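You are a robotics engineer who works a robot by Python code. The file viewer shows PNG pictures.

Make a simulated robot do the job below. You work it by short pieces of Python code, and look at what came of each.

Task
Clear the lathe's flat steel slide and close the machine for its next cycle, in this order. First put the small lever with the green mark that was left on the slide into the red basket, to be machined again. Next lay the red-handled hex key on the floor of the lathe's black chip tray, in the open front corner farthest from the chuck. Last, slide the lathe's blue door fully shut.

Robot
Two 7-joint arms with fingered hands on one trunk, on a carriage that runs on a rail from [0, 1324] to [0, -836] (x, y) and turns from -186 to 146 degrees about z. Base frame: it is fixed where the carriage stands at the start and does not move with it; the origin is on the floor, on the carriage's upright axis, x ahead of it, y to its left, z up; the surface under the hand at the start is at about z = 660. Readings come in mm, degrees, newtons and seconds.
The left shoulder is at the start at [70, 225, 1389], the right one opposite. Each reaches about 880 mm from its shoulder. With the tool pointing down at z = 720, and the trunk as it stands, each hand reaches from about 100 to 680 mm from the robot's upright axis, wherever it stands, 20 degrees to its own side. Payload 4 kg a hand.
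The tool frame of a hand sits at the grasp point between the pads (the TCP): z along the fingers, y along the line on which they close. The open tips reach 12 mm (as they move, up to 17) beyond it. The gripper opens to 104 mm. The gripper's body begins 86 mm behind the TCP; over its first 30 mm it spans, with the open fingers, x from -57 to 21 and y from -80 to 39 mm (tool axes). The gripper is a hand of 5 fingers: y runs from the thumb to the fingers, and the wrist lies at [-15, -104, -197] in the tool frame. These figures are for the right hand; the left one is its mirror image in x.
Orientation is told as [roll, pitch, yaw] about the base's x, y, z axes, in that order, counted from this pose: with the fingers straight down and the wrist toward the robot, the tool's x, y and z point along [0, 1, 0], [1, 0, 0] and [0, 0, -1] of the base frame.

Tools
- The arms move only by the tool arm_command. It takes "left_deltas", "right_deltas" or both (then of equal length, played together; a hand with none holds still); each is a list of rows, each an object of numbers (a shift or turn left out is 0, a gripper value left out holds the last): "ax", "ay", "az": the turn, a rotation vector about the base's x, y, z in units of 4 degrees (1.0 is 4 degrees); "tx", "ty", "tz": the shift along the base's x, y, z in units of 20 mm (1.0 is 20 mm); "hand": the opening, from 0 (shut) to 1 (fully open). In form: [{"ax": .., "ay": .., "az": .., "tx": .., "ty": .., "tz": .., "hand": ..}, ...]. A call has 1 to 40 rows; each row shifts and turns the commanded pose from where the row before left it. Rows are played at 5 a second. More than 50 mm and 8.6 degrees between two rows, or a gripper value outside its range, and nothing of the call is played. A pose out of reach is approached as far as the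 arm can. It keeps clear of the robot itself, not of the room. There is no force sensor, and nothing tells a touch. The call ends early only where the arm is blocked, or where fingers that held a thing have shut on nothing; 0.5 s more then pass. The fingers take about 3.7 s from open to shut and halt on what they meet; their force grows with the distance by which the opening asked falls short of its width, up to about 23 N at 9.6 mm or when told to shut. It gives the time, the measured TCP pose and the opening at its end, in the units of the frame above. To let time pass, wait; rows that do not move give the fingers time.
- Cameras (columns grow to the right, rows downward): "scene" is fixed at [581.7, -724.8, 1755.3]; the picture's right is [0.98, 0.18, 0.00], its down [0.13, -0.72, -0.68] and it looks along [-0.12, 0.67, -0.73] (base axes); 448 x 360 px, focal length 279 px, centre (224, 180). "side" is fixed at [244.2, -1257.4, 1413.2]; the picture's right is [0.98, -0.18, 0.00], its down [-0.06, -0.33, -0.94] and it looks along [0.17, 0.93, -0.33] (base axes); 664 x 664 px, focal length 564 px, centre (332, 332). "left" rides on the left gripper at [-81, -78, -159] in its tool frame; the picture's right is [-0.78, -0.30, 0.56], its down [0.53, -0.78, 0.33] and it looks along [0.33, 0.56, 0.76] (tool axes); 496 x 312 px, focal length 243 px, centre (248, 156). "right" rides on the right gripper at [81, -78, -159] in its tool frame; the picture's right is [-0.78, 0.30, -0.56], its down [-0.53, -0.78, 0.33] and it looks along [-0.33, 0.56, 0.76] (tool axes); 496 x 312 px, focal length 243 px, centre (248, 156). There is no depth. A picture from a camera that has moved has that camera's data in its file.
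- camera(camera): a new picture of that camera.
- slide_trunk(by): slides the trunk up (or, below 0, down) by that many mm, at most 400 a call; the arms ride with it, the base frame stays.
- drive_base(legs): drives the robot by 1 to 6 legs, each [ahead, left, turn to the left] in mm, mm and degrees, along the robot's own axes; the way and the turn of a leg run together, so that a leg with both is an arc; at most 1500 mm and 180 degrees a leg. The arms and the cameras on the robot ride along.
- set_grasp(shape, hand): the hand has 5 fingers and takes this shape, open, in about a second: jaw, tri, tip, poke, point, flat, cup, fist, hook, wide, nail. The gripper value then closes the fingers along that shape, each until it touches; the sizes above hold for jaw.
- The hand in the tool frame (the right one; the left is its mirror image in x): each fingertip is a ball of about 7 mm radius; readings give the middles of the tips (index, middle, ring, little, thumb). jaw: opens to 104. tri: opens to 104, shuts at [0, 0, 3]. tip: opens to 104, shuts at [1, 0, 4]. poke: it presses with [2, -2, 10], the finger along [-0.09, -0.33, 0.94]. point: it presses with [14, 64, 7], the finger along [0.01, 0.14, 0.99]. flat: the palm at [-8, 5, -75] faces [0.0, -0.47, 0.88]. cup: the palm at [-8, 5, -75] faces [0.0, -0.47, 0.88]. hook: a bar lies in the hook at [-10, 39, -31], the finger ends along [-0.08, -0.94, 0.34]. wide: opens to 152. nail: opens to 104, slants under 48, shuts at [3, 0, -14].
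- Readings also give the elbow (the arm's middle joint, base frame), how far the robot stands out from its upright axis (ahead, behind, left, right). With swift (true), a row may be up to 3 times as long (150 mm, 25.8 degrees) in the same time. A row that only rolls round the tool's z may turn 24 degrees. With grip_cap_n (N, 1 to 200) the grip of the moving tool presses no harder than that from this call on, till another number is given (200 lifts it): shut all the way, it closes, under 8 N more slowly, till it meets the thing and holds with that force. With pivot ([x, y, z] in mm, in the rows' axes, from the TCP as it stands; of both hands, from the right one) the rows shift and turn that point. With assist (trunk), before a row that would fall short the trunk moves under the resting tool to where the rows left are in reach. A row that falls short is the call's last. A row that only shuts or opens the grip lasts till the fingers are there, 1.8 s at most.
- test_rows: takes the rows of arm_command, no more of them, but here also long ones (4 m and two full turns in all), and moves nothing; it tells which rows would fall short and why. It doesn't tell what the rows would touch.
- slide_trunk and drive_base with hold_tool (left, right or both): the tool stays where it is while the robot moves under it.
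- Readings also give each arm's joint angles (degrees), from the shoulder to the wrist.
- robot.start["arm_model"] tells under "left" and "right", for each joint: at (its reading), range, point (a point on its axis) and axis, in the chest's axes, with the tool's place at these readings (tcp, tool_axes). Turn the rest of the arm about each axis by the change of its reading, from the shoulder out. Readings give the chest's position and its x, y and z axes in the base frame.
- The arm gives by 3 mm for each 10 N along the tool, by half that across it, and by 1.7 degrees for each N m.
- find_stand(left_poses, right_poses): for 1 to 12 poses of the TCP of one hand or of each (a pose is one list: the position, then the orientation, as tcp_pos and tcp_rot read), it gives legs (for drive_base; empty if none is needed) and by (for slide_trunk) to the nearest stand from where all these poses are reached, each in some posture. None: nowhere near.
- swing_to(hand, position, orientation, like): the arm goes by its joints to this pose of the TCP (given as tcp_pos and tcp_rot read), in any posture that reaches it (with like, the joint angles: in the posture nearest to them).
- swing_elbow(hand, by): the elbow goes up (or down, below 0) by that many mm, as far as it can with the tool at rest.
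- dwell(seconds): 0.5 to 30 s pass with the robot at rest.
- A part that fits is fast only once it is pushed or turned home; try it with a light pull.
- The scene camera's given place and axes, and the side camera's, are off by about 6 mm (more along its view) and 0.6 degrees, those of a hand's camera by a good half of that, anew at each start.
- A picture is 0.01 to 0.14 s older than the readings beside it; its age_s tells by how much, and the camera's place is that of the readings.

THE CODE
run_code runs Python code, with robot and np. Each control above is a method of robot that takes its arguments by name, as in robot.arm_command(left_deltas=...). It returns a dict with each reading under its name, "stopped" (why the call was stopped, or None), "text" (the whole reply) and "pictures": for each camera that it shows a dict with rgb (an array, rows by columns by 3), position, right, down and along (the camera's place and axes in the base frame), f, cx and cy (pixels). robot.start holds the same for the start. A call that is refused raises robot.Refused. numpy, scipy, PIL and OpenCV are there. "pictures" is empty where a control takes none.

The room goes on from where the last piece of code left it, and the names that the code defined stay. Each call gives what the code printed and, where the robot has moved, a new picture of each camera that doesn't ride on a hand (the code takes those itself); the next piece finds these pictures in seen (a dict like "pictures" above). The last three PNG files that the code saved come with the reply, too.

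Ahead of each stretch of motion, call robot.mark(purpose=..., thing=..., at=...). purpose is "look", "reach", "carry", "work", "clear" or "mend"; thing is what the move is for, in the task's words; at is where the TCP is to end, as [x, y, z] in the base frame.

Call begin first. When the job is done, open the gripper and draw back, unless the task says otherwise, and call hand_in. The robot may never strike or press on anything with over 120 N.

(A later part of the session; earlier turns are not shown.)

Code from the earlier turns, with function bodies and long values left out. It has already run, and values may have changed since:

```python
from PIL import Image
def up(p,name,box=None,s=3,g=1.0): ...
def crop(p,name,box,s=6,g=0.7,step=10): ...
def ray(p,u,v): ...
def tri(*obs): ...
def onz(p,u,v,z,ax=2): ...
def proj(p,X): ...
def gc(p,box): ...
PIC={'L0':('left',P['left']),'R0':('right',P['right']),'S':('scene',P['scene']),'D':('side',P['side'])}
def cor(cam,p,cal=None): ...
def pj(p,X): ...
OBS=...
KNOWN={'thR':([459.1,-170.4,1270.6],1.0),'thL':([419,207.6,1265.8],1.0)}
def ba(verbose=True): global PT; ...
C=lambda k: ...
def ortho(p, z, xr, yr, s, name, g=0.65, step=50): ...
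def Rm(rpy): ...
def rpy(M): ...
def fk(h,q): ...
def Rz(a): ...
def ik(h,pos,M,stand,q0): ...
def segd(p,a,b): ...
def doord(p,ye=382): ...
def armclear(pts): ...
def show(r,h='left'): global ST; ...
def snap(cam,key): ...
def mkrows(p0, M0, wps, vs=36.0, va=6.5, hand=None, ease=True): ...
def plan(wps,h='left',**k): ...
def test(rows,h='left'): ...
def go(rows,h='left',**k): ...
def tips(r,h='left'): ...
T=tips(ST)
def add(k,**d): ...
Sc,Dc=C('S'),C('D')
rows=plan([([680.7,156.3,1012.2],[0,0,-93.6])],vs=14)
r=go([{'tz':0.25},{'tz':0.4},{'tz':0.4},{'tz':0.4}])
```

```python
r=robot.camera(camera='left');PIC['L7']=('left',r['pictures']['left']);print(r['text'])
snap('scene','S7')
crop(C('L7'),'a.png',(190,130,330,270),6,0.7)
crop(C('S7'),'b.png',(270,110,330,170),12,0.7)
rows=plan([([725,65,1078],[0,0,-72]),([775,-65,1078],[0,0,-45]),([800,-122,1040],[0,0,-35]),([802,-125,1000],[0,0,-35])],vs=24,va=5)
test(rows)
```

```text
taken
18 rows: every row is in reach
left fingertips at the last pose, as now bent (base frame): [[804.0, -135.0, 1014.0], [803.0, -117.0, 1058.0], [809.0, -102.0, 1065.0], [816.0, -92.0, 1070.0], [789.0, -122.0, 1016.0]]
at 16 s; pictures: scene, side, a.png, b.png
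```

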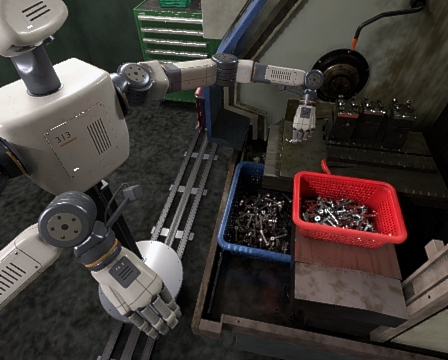

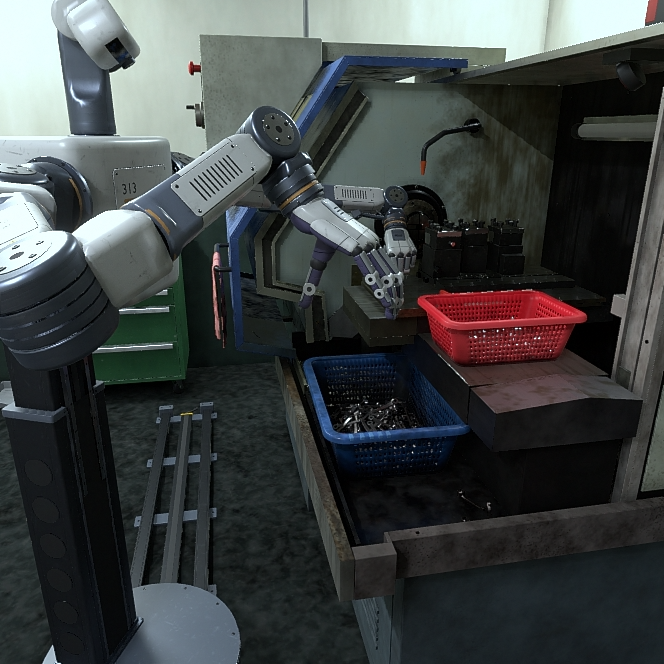

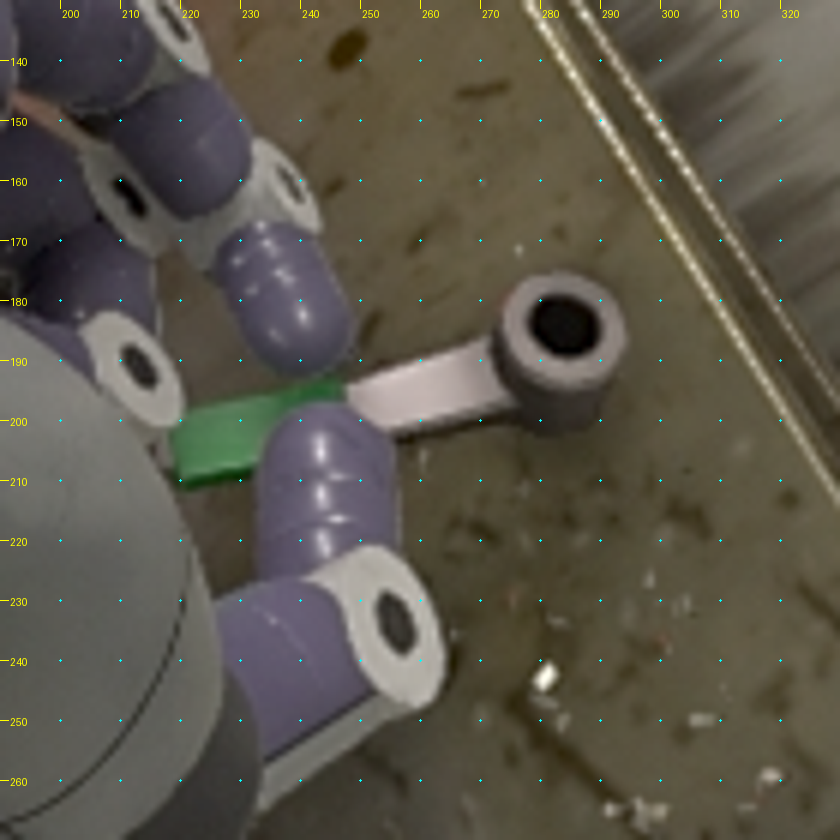

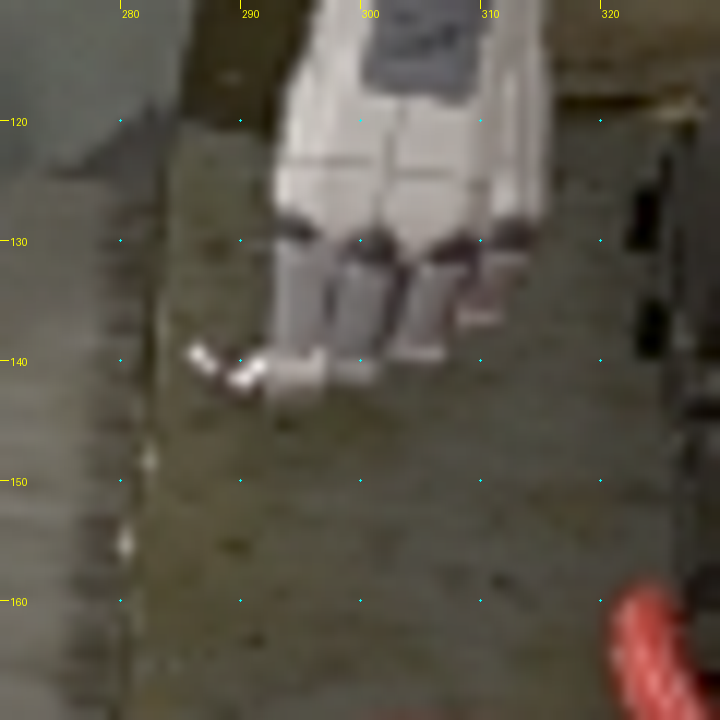

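```python
rows=plan([([725,65,1078],[0,0,-72]),([775,-65,1078],[0,0,-45]),([800,-120,1040],[0,0,-35]),([802,-123,1002],[0,0,-35])],vs=24,va=5)
r=go(rows)
snap('left','L8');snap('scene','S8')
up(C('L8'),'a.png',None,2.5,0.8)
crop(C('S8'),'b.png',(280,140,420,260),7,0.8)
```

```text
stopped None t 20.0 | tcp_pos=[802.1, -123.7, 1002.5] tcp_rot=[0.3, -0.2, -35.4] width=4.2 fingertips=[[-4.5, 7.2, -14.0], [8.5, -2.5, -56.7], [25.7, -5.9, -64.5], [36.8, -5.6, -68.3], [-2.8, -11.4, -15.6]] joint angles=[66.9, 50.5, -70.6, 64.4, 75.0, -47.7, 1.8] elbow=[458.4, 123.0, 1235.6] base [-2.6, -188.9, -24.5] chest [1.2, -189.9, 1318.6]
at 20 s; pictures: scene, side, a.png, b.png
```

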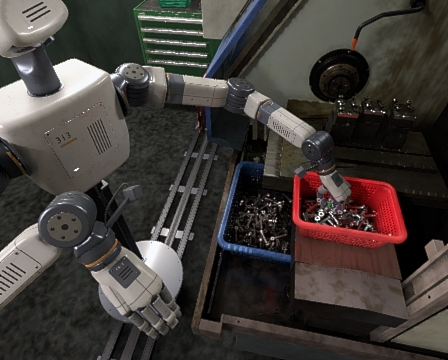

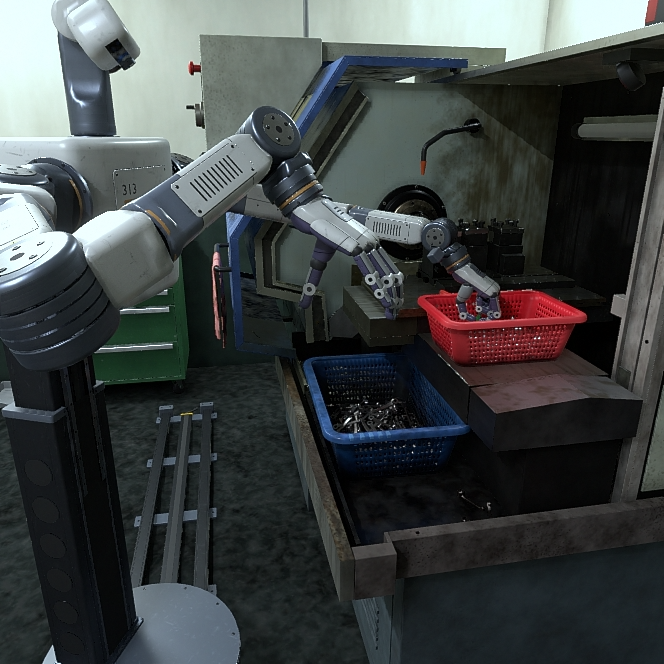

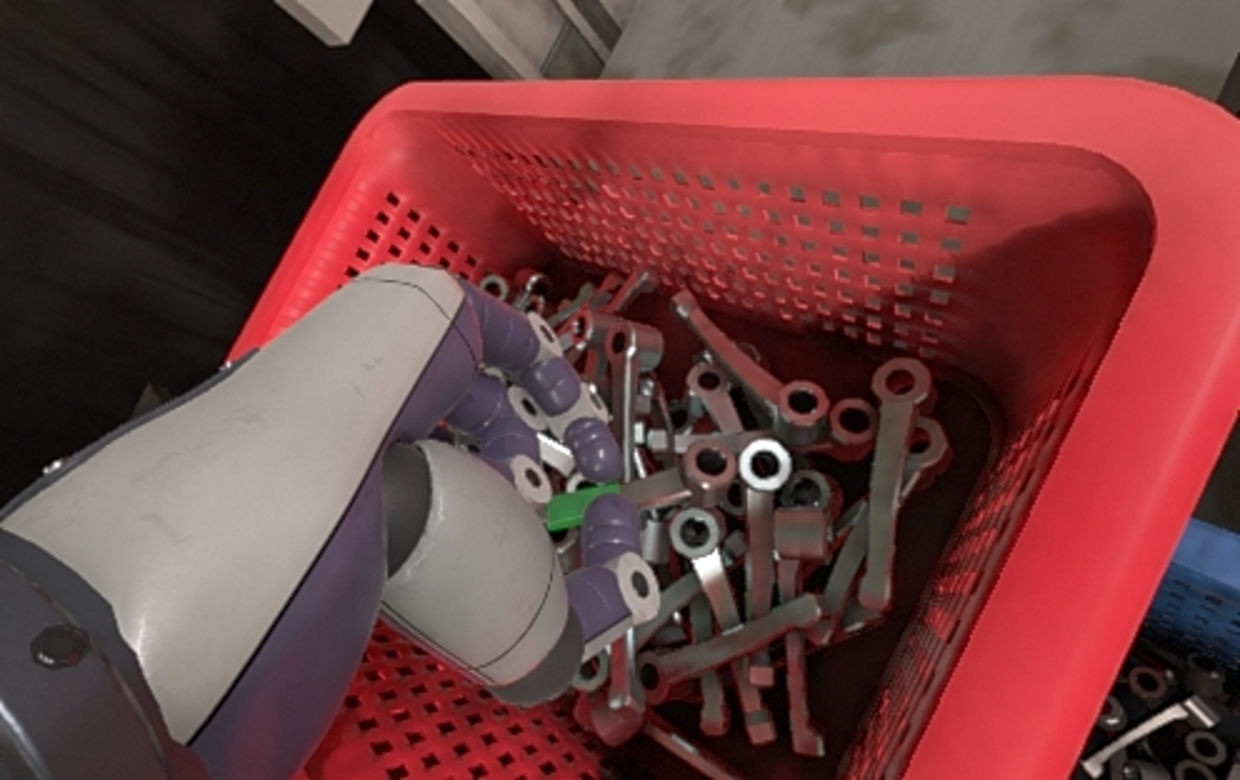

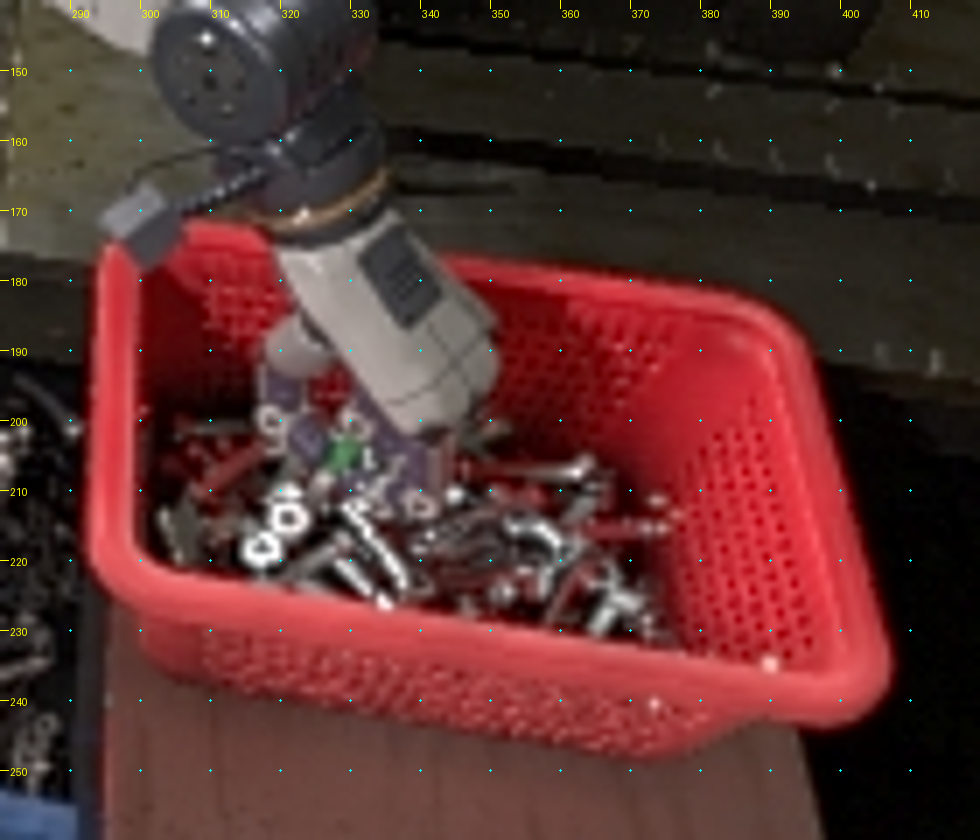

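```python
robot.mark(purpose='clear',thing='small lever with the green mark',at=[795,-60,1095])
rows=[{'hand':0.3},{}]+plan([([800,-118,1065],[0,0,-28]),([795,-60,1095],[0,0,-10])],vs=30)
r=go(rows)
snap('left','L9')
robot.mark(purpose='reach',thing='red-handled hex key',at=[800,25,1031])
r=robot.set_grasp(shape='tri',hand='left');show(r)
snap('scene','S9');snap('left','L10')
up(C('L9'),'a.png',None,2.5,0.8)
crop(C('S9'),'b.png',(280,140,420,260),7,0.8)
a=ortho(C('L0'),1030,(760,920),(-20,110),5,None,step=10);b=ortho(C('R0'),1030,(760,920),(-20,110),5,None,step=10)
im=Image.new('RGB',(a.width*2,a.height));im.paste(a,(0,0));im.paste(b,(a.width,0));im.save('c.png')
```

```text
stopped None t 23.0 | tcp_pos=[795.2, -60.9, 1095.4] tcp_rot=[-0.4, 0.0, -9.9] width=30.3 fingertips=[[-1.5, 23.2, -13.1], [9.0, -4.0, -46.9], [24.1, -6.3, -54.9], [35.8, -7.4, -61.8], [-2.0, -23.2, -14.5]] joint angles=[74.9, 60.0, -71.6, 78.1, 61.2, -62.2, 35.9] elbow=[440.7, 170.8, 1275.1] base [-2.6, -188.9, -24.5] chest [1.0, -189.7, 1318.6]
stopped None t 23.9 | tcp_pos=[794.8, -59.7, 1095.8] tcp_rot=[-0.2, 0.1, -10.0] width=94.8 fingertips=[[-8.0, 56.4, 3.3], [9.0, 51.7, 3.5], [24.1, -6.3, -54.9], [35.8, -7.4, -61.8], [-0.3, -58.6, 1.8]] joint angles=[74.9, 59.9, -71.6, 78.0, 61.2, -62.2, 35.8] elbow=[443.5, 165.7, 1275.6] base [-2.6, -188.9, -24.5] chest [1.1, -190.0, 1318.6]
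at 24 s; pictures: scene, side, a.png, b.png, c.png
```

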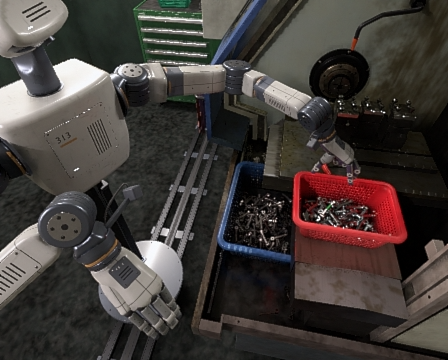

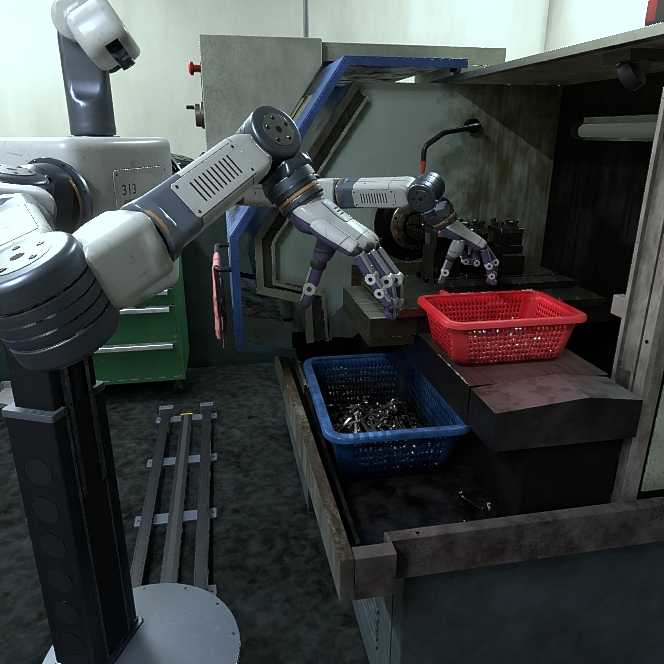

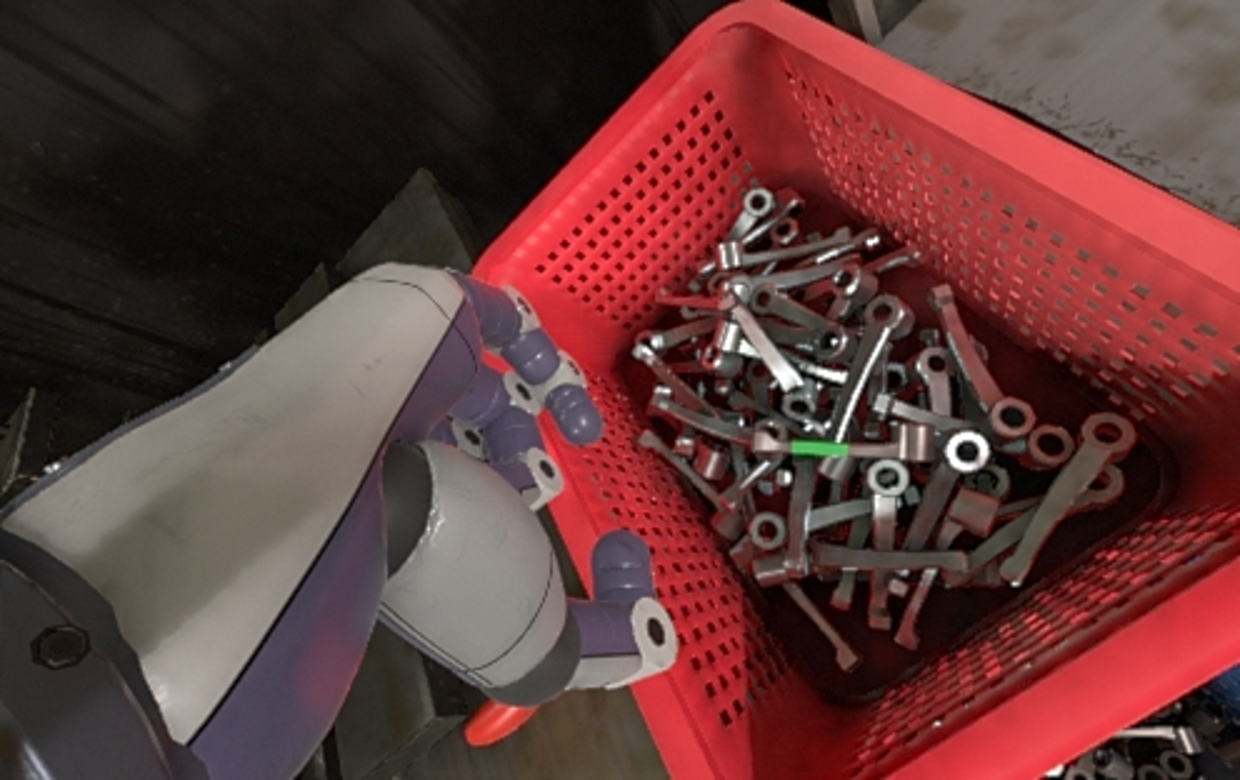

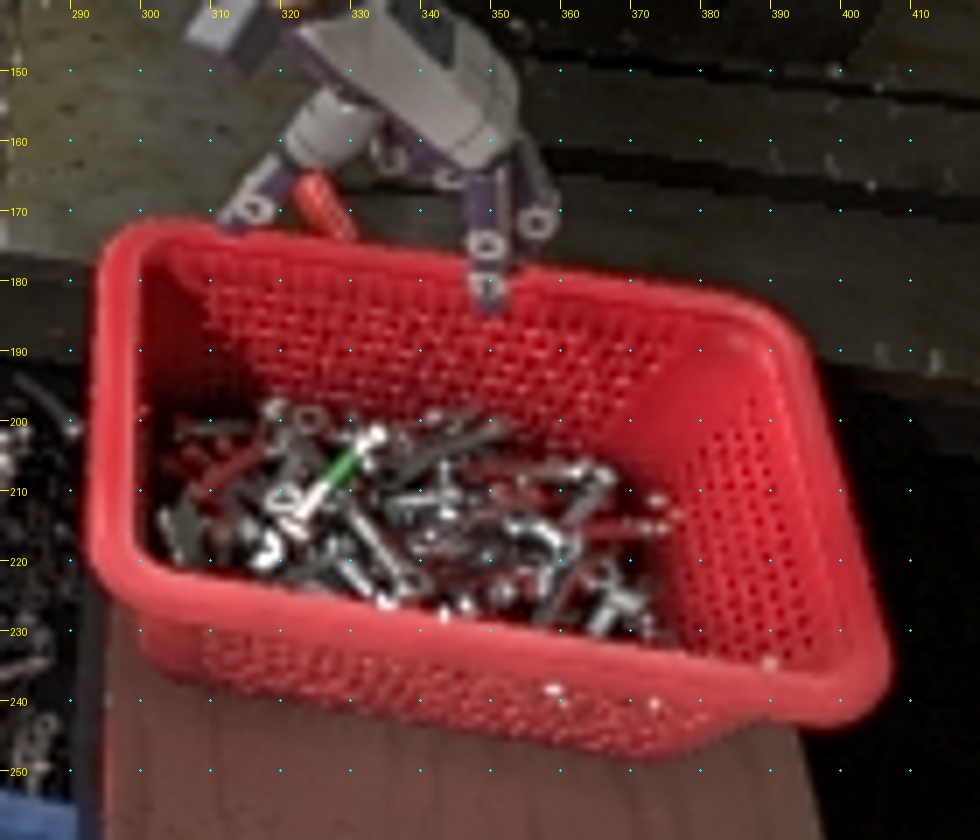

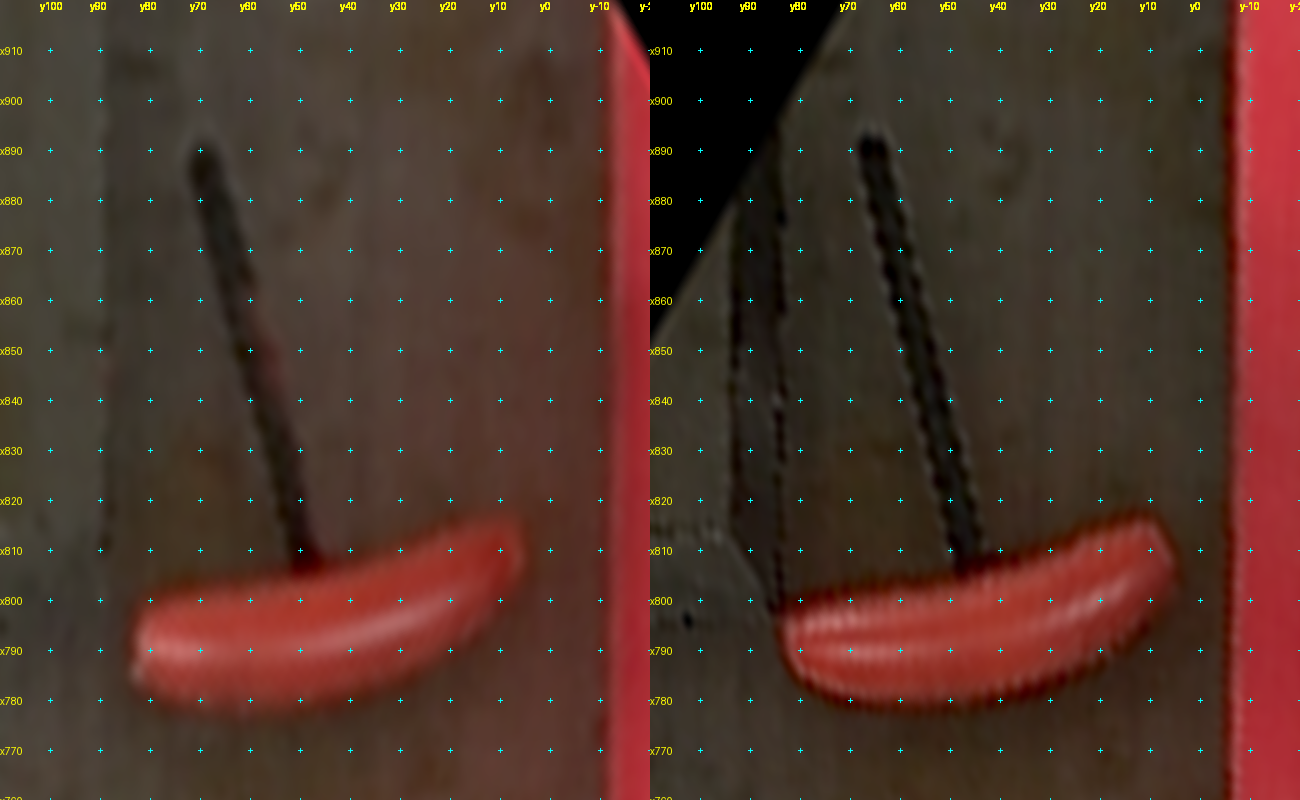

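```python
robot.mark(purpose='reach',thing='red-handled hex key',at=[799,22,1036])
rows=plan([([798,5,1090],[0,0,10]),([799,22.5,1068],[0,0,17])],vs=16,va=4,hand=0.34)
print(len(rows))
r=go(rows,grip_cap_n=14);print(tips(r)[[0,1,4]])
snap('left','L11');snap('scene','S11');snap('side','D11')
crop(C('L11'),'a.png',(180,120,340,280),6,0.7)
ortho(C('L11'),1029.5,(750,870),(-30,90),7,'b.png',step=10)
crop(C('S11'),'c.png',(170,30,280,150),8,0.6)
```

```text
9
stopped None t 26.3 | tcp_pos=[796.5, 21.8, 1066.2] tcp_rot=[-0.2, 0.2, 17.3] width=37.3 fingertips=[[-9.1, 24.9, 2.7], [8.7, 25.1, 3.3], [25.3, -6.6, -55.4], [36.6, -8.1, -61.7], [-0.1, -25.9, 2.8]] joint angles=[71.1, 63.3, -71.6, 77.7, 49.9, -69.5, 61.1] elbow=[431.1, 186.3, 1267.0] base [-2.6, -188.9, -24.5] chest [1.2, -190.0, 1318.6]
[[ 822.97   20.5  1063.44]
 [ 817.87   37.56 1062.78]
 [ 771.8    13.99 1063.49]]
at 26 s; pictures: scene, side, a.png, b.png, c.png
```

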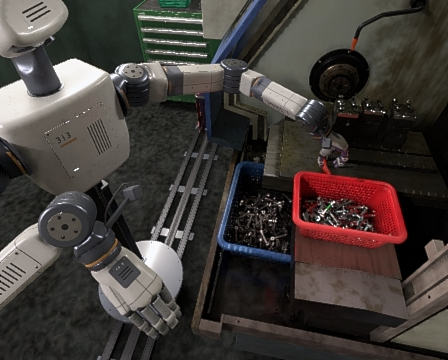

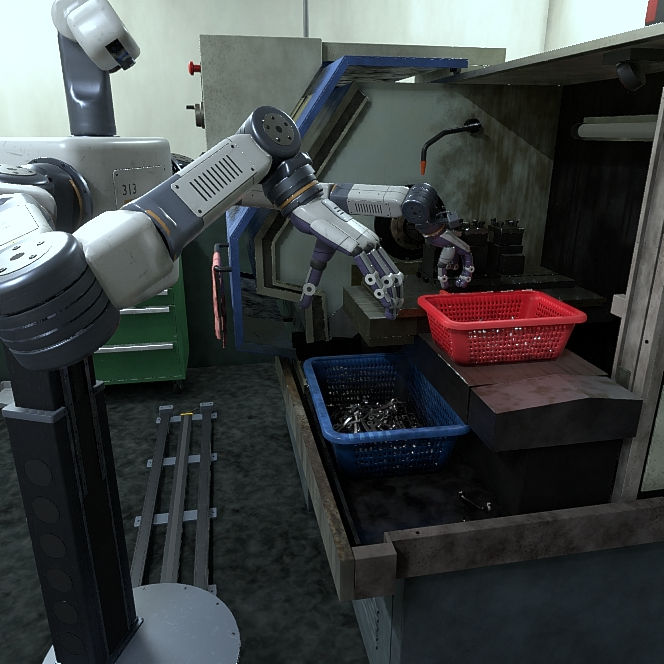

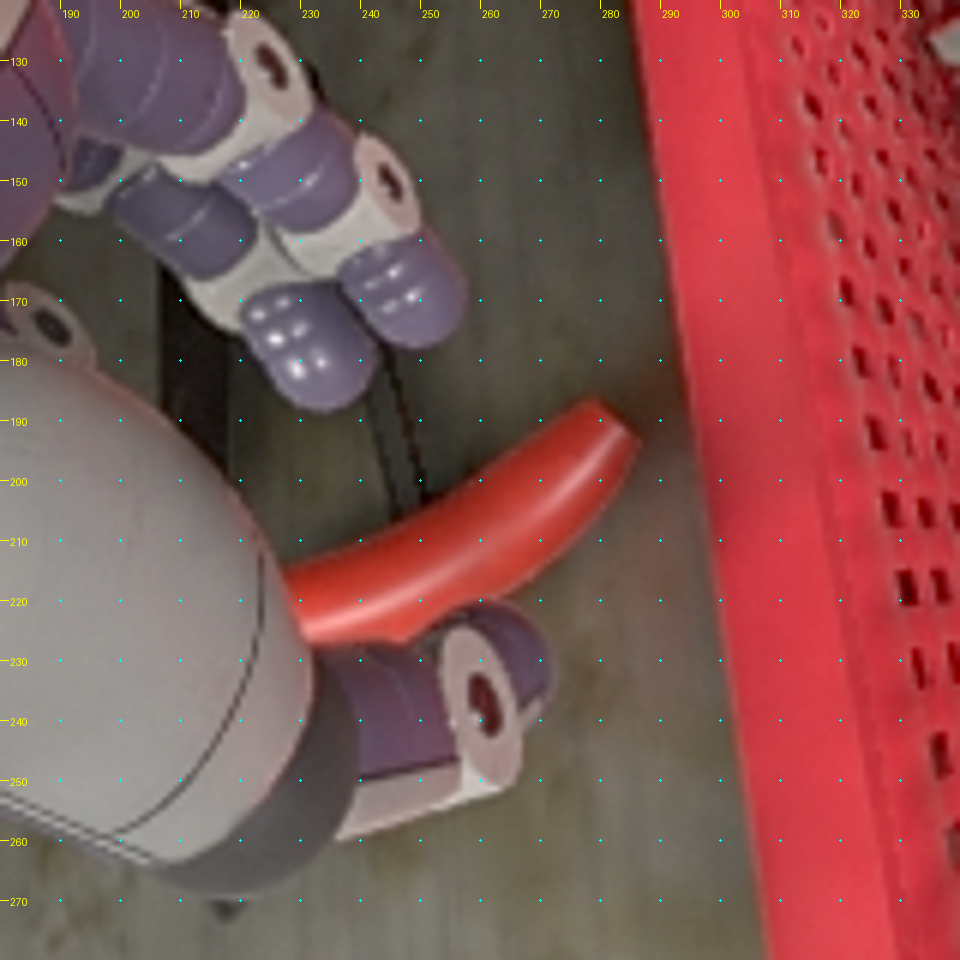

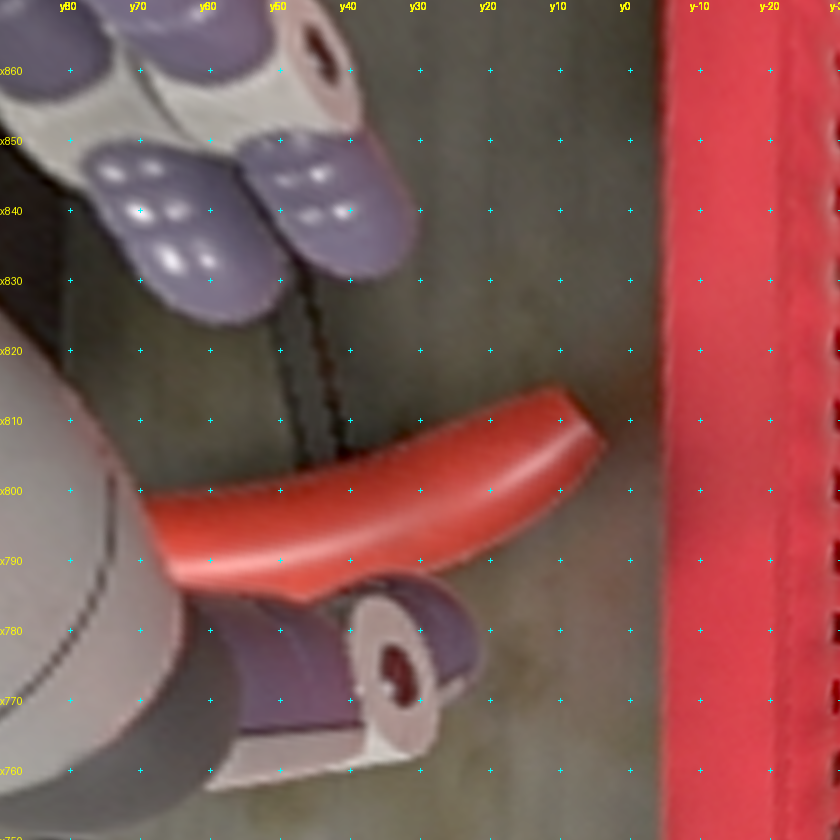

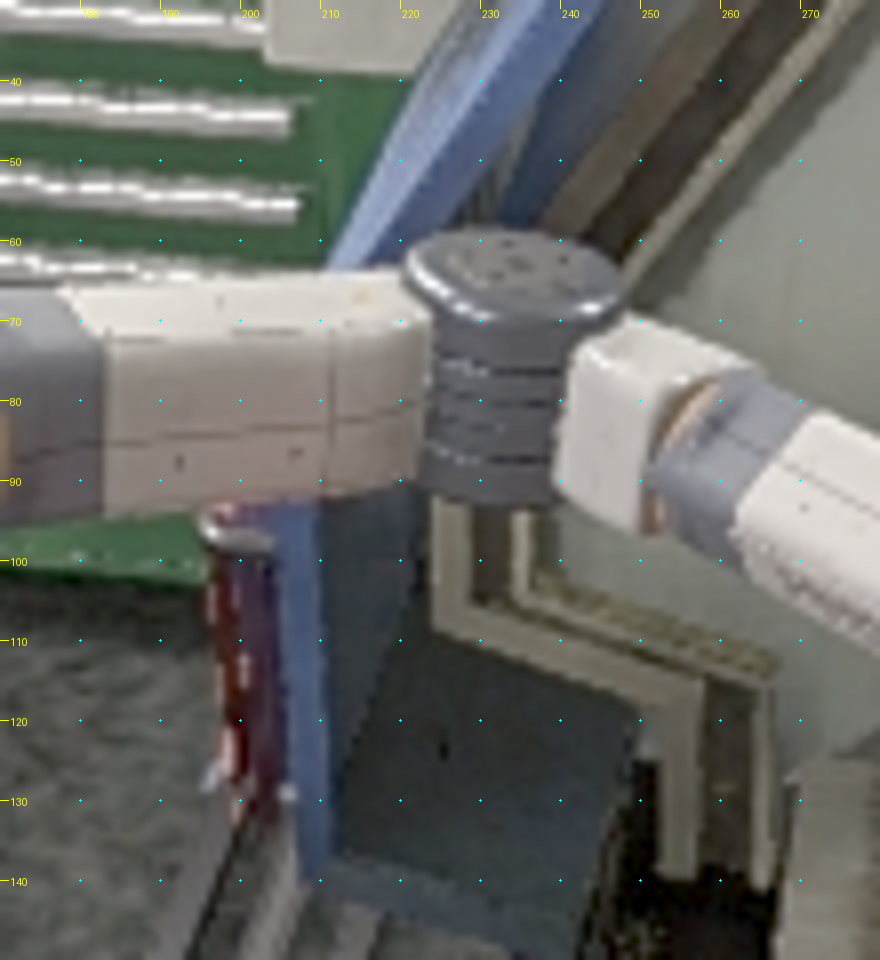

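```python
p=np.array(ST['left_tcp_pos'])
rows=plan([(p+[3,-1.2,-15],[0,0,17.3]),(p+[3,-1.2,-35.5],[0,0,17.3])],vs=13)
r=go(rows);print(tips(r)[[0,1,4]]);snap('left','L12')
r=go([{'hand':0.0},{}]);print(tips(r)[[0,1,4]]);snap('left','L13');G=r
crop(C('L12'),'a.png',(180,100,340,260),5,0.7)
crop(C('L13'),'b.png',(180,100,340,260),5,0.7)
if 8<r['left_width']<24:
    robot.mark(purpose='carry',thing='red-handled hex key',at=[530,-365,672])
    r=go([{'tz':0.3},{'tz':0.6},{'tz':0.8},{'tz':0.7}]);snap('left','L14')
    crop(C('L14'),'c.png',(180,100,340,260),5,0.7)
```

```text
stopped None t 27.6 | tcp_pos=[800.7, 20.0, 1032.9] tcp_rot=[0.3, -0.3, 17.3] width=37.3 fingertips=[[-9.1, 24.9, 2.7], [8.7, 25.1, 3.3], [25.3, -6.6, -55.4], [36.6, -8.1, -61.7], [-0.1, -25.9, 2.8]] joint angles=[69.1, 61.7, -74.2, 75.5, 48.0, -65.4, 63.6] elbow=[430.6, 175.9, 1264.0] base [-2.6, -188.9, -24.5] chest [0.0, -189.6, 1319.4]
[[ 827.19   18.73 1030.28]
 [ 822.09   35.79 1029.78]
 [ 776.01   12.22 1029.96]]
stopped None t 29.7 | tcp_pos=[800.6, 20.3, 1033.0] tcp_rot=[0.3, -0.3, 17.3] width=11.4 fingertips=[[-7.5, 11.8, 4.0], [9.0, 13.0, 4.5], [25.2, -7.0, -61.0], [35.9, -8.1, -67.9], [-0.3, -13.3, 2.5]] joint angles=[69.1, 61.7, -74.2, 75.5, 48.0, -65.5, 63.5] elbow=[432.7, 179.7, 1260.7] base [-2.6, -188.9, -24.5] chest [-0.1, -189.6, 1319.3]
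[[ 814.11   16.67 1029.02]
 [ 810.35   32.79 1028.62]
 [ 788.     16.07 1030.43]]
stopped None t 31.0 | tcp_pos=[801.6, 20.3, 1079.1] tcp_rot=[0.3, -0.3, 17.3] width=11.3 fingertips=[[-7.5, 11.8, 4.0], [9.0, 13.0, 4.5], [24.4, -3.9, -65.8], [37.1, -5.4, -70.4], [-0.3, -13.3, 2.5]] joint angles=[72.7, 62.7, -71.8, 77.3, 49.7, -70.8, 60.5] elbow=[430.1, 180.6, 1274.0] base [-2.6, -188.9, -24.5] chest [-0.1, -189.7, 1319.3]
at 31 s; pictures: scene, side, a.png, b.png, c.png
```

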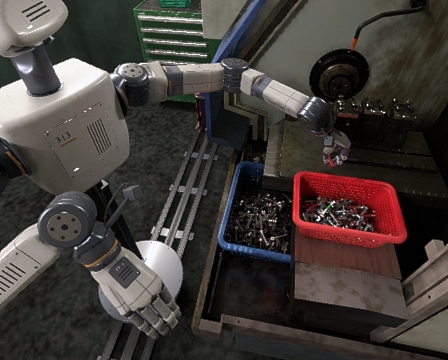

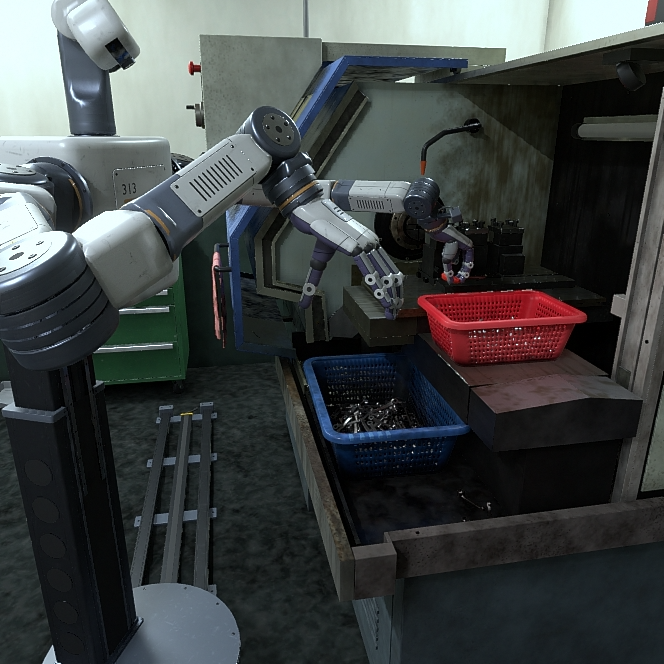

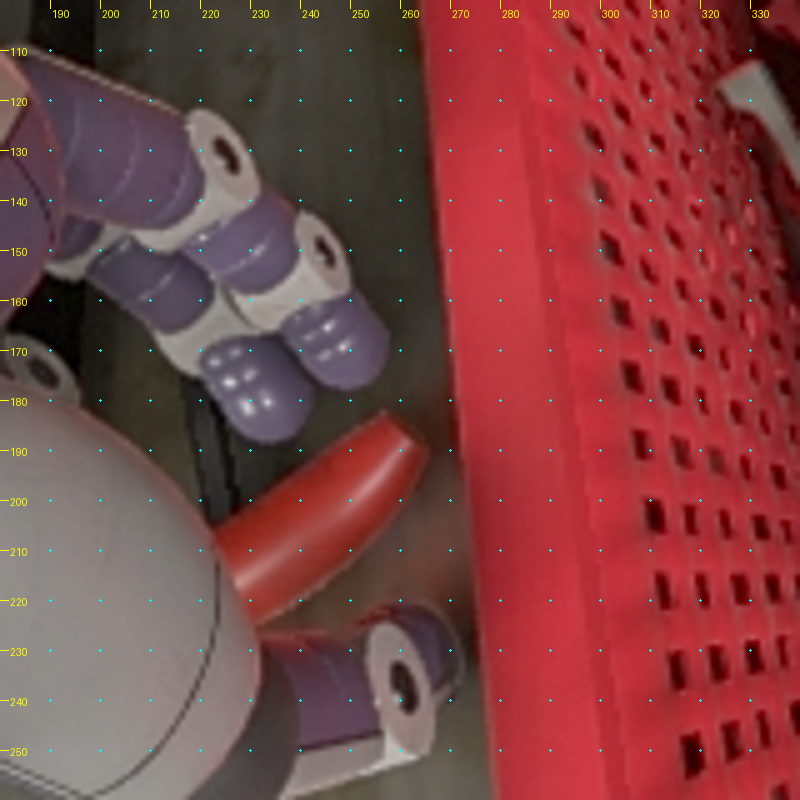

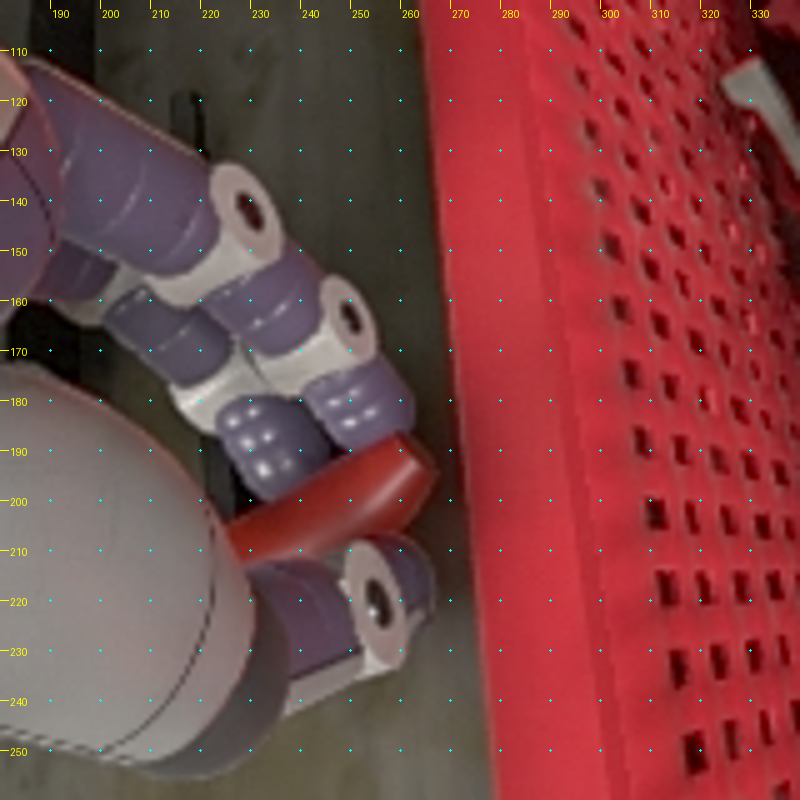

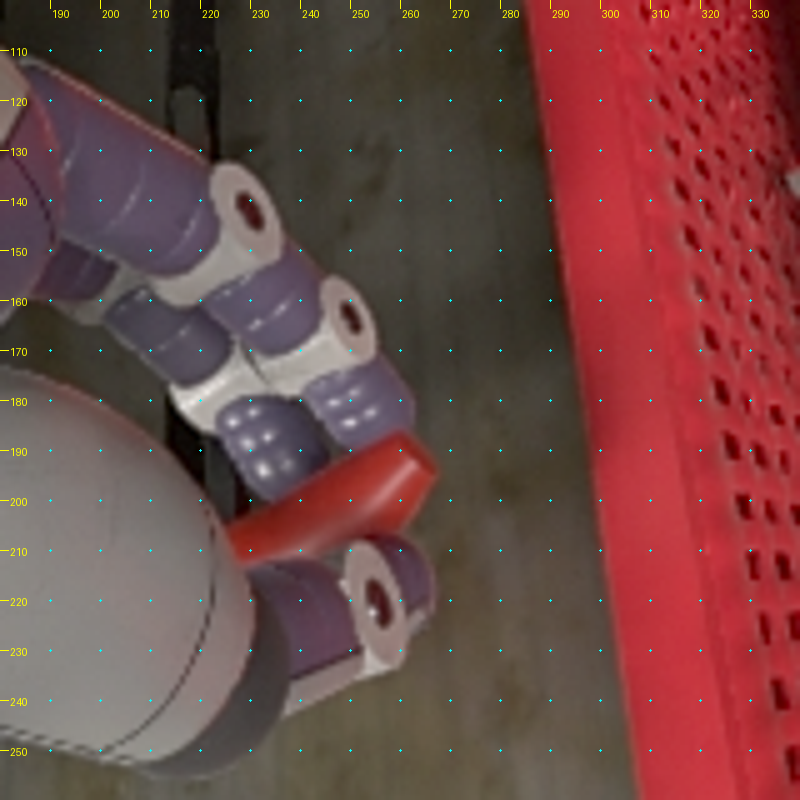

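```python
rows=plan([([705,-35,1095],[0,0,12]),([562,-200,1065],[0,0,6]),([532,-340,900],[0,0,6]),([530,-364,760],[0,0,6]),([530,-365,698],[0,0,6])],vs=38)
t=test(rows)
if t['text'].startswith('every'):
    r=go(rows)
    snap('left','L15');snap('scene','S15');snap('side','D15')
    up(C('L15'),'a.png',None,2.5,0.7)
    crop(C('S15'),'b.png',(170,30,280,150),8,0.6)
    ortho(C('L15'),660,(430,750),(-480,-220),3,'c.png',step=20)
```

```text
22 rows: every row is in reach
left fingertips at the last pose, as now bent (base frame): [[541.0, -371.0, 694.0], [541.0, -354.0, 694.0], [522.0, -340.0, 764.0], [520.0, -328.0, 768.0], [515.0, -366.0, 696.0]]
stopped None t 35.8 | tcp_pos=[528.5, -364.2, 698.4] tcp_rot=[-0.1, 0.3, 5.9] width=11.3 fingertips=[[-7.5, 11.8, 4.0], [9.0, 13.0, 4.5], [24.4, -3.9, -65.8], [37.1, -5.4, -70.4], [-0.3, -13.3, 2.5]] joint angles=[44.8, 6.3, -95.3, 53.7, 13.7, -64.9, 111.0] elbow=[382.5, -98.0, 1077.5] base [-2.6, -188.9, -24.5] chest [0.0, -189.7, 1319.3]
at 36 s; pictures: scene, side, a.png, b.png, c.png
```

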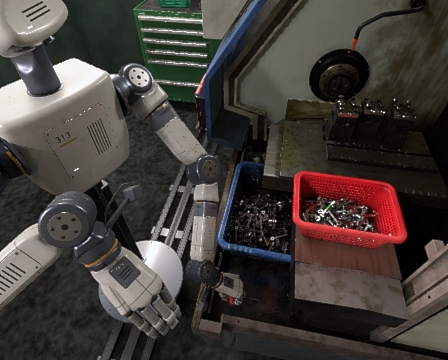

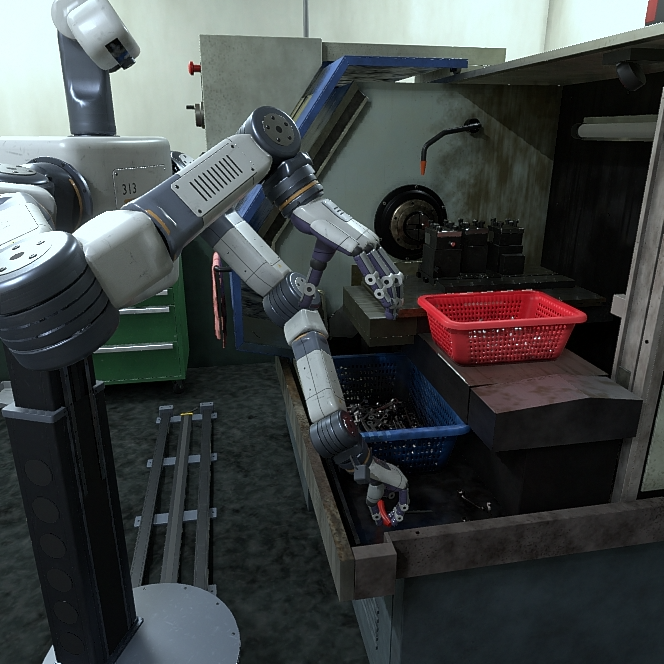

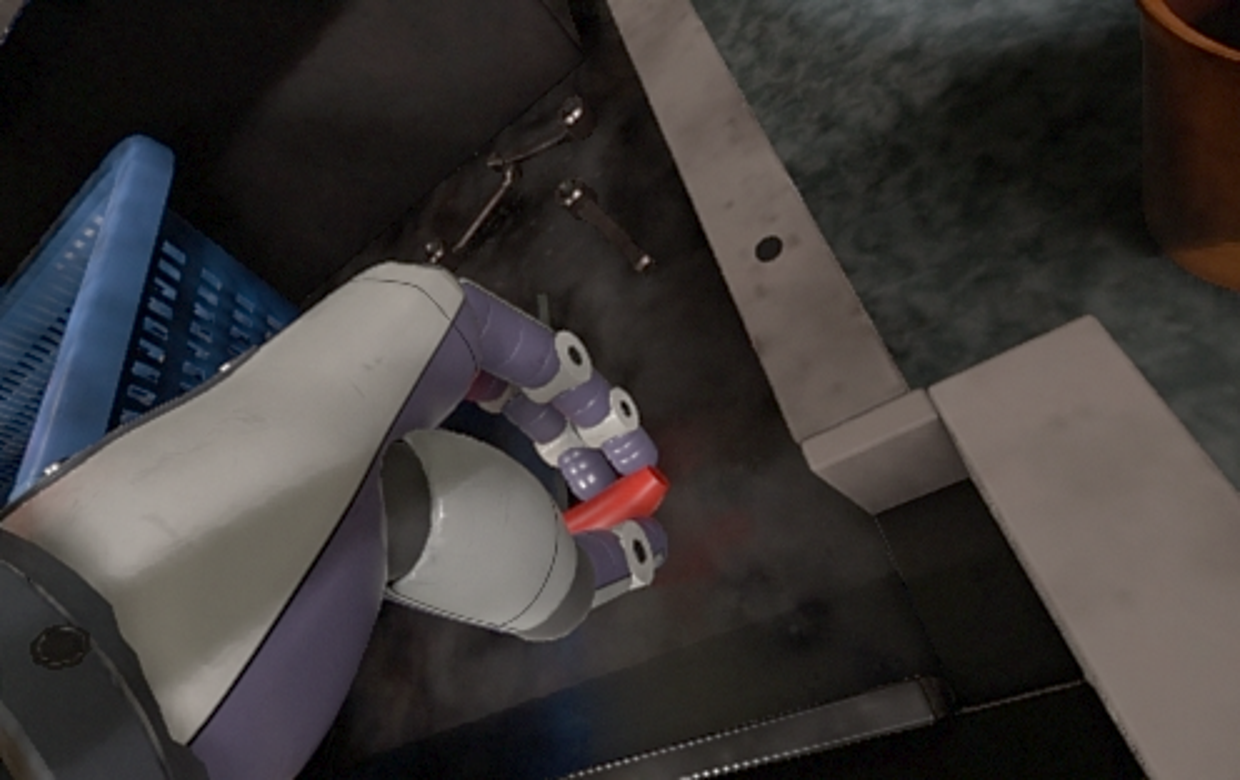

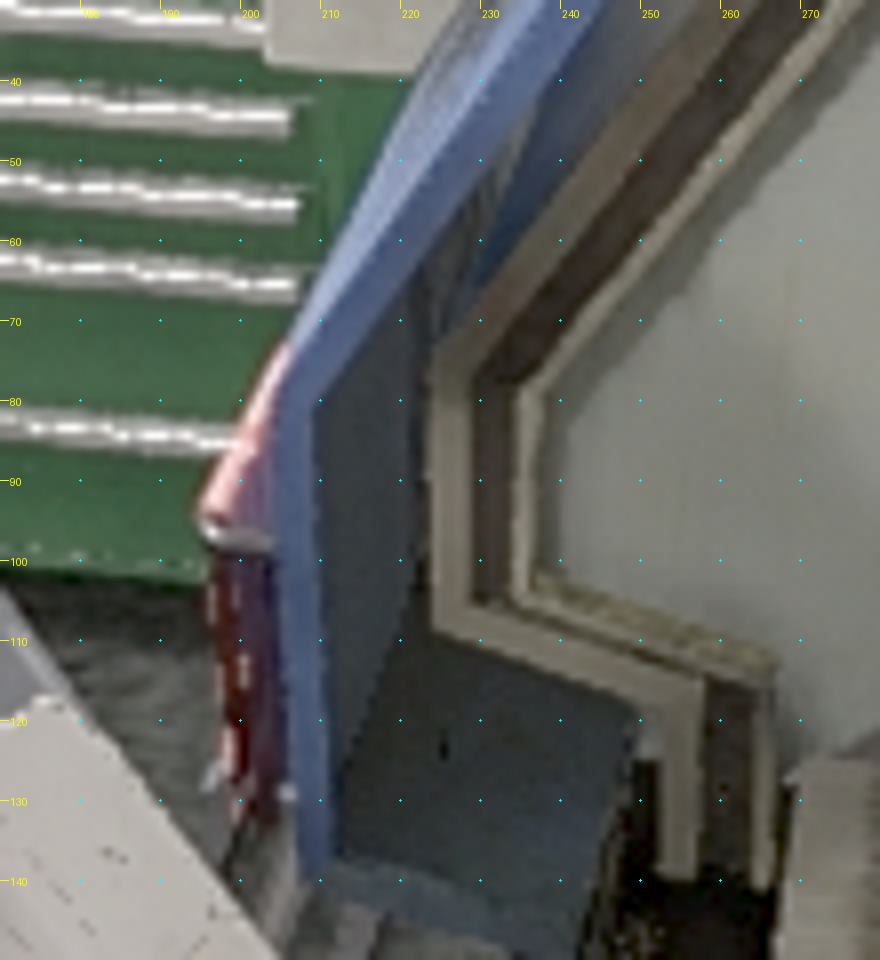

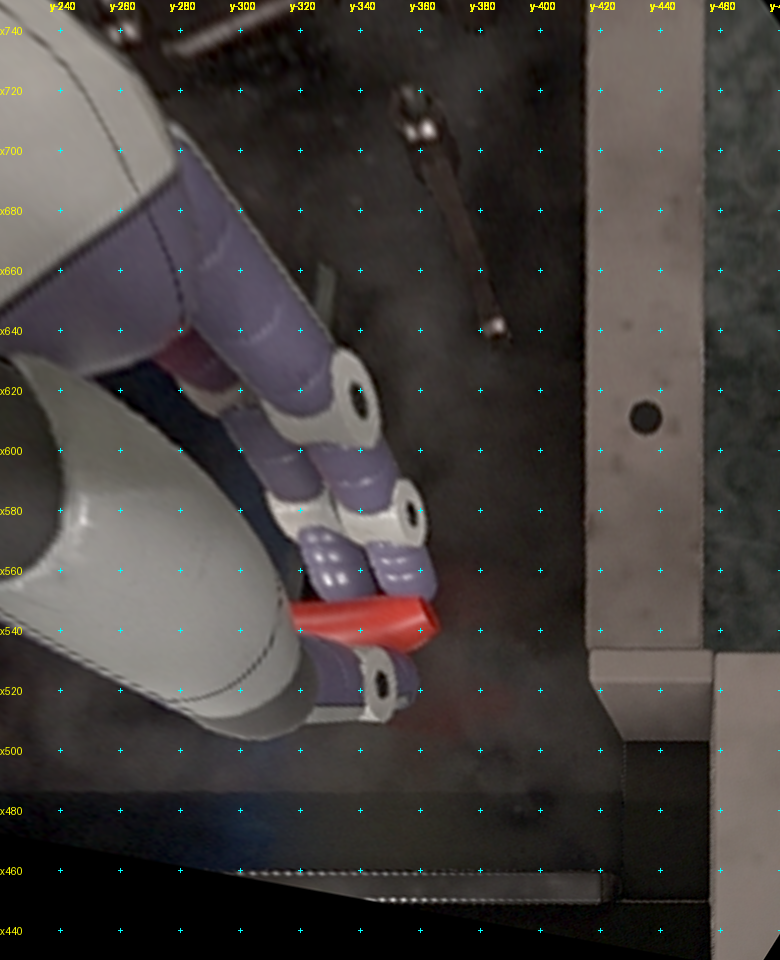

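```python
p=np.array(ST['left_tcp_pos'])
rows=plan([([p[0],p[1]-3,673.3],[0,0,6])],vs=10)
r=go(rows)
robot.mark(purpose='clear',thing='red-handled hex key',at=[520,-350,800])
r=go([{'hand':0.36},{}])
snap('left','L16');snap('right','R16')
crop(C('L16'),'a.png',(160,60,400,312),4,0.6)
up(C('R16'),'b.png',None,2,0.7)
crop(C('D1'),'c.png',(200,180,260,360),6,0.7)
Sc,Dc=C('S15'),C('D1')
print('knee',tri((Sc,204.3,79),(Dc,229.8,237)),'knee in',tri((Sc,209.2,80.5),(Dc,238.3,239.5)),'low in',tri((Sc,211.5,137.3),(Dc,243.5,342.3)))
print('far knee',onz(Dc,225.3,200,1139),'far low',onz(Dc,232.5,309,794))
for v in(245,251.5,266): print(v,onz(Dc,216.7,v,1042),onz(Dc,216.7,v,1051))
print('rag near',onz(Sc,197,94,1050))
```

```text
stopped None t 37.1 | tcp_pos=[529.3, -366.9, 673.6] tcp_rot=[-0.1, -0.3, 6.0] width=11.3 fingertips=[[-7.5, 11.8, 4.0], [9.0, 13.0, 4.5], [24.4, -3.9, -65.8], [37.1, -5.4, -70.4], [-0.3, -13.3, 2.5]] joint angles=[42.8, 2.1, -95.3, 44.1, 12.2, -59.9, 111.2] elbow=[361.7, -118.9, 1066.9] base [-2.6, -188.9, -24.5] chest [-0.1, -189.7, 1319.3]
stopped None t 38.8 | tcp_pos=[529.2, -367.0, 673.6] tcp_rot=[-0.1, -0.3, 6.0] width=37.1 fingertips=[[-7.6, 25.9, 4.2], [9.7, 26.6, 3.9], [25.2, -7.4, -56.6], [36.1, -8.3, -61.5], [0.8, -27.1, 3.3]] joint angles=[42.8, 2.0, -95.3, 44.1, 12.1, -59.9, 111.3] elbow=[361.7, -118.9, 1066.9] base [-2.6, -188.9, -24.5] chest [-0.1, -189.6, 1319.3]
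knee (array([ 263.8,  398.9, 1134.2]), [0.4, 0.4]) knee in (array([ 286.5,  401.1, 1126.8]), [1.2, 1.2]) low in (array([285.1, 391.1, 811.8]), [1.5, 1.5])
far knee [ 265.  1350.7 1139. ] far low [263.1 809.5 794. ]
245 [ 220.7  786.1 1042. ] [ 221.2  736.7 1051. ]
251.5 [ 220.6  665.4 1042. ] [ 221.1  618.8 1051. ]
266 [ 220.4  439.  1042. ] [ 220.9  398.  1051. ]
rag near [ 221.  408. 1050.]
at 39 s; pictures: scene, side, a.png, b.png, c.png
```

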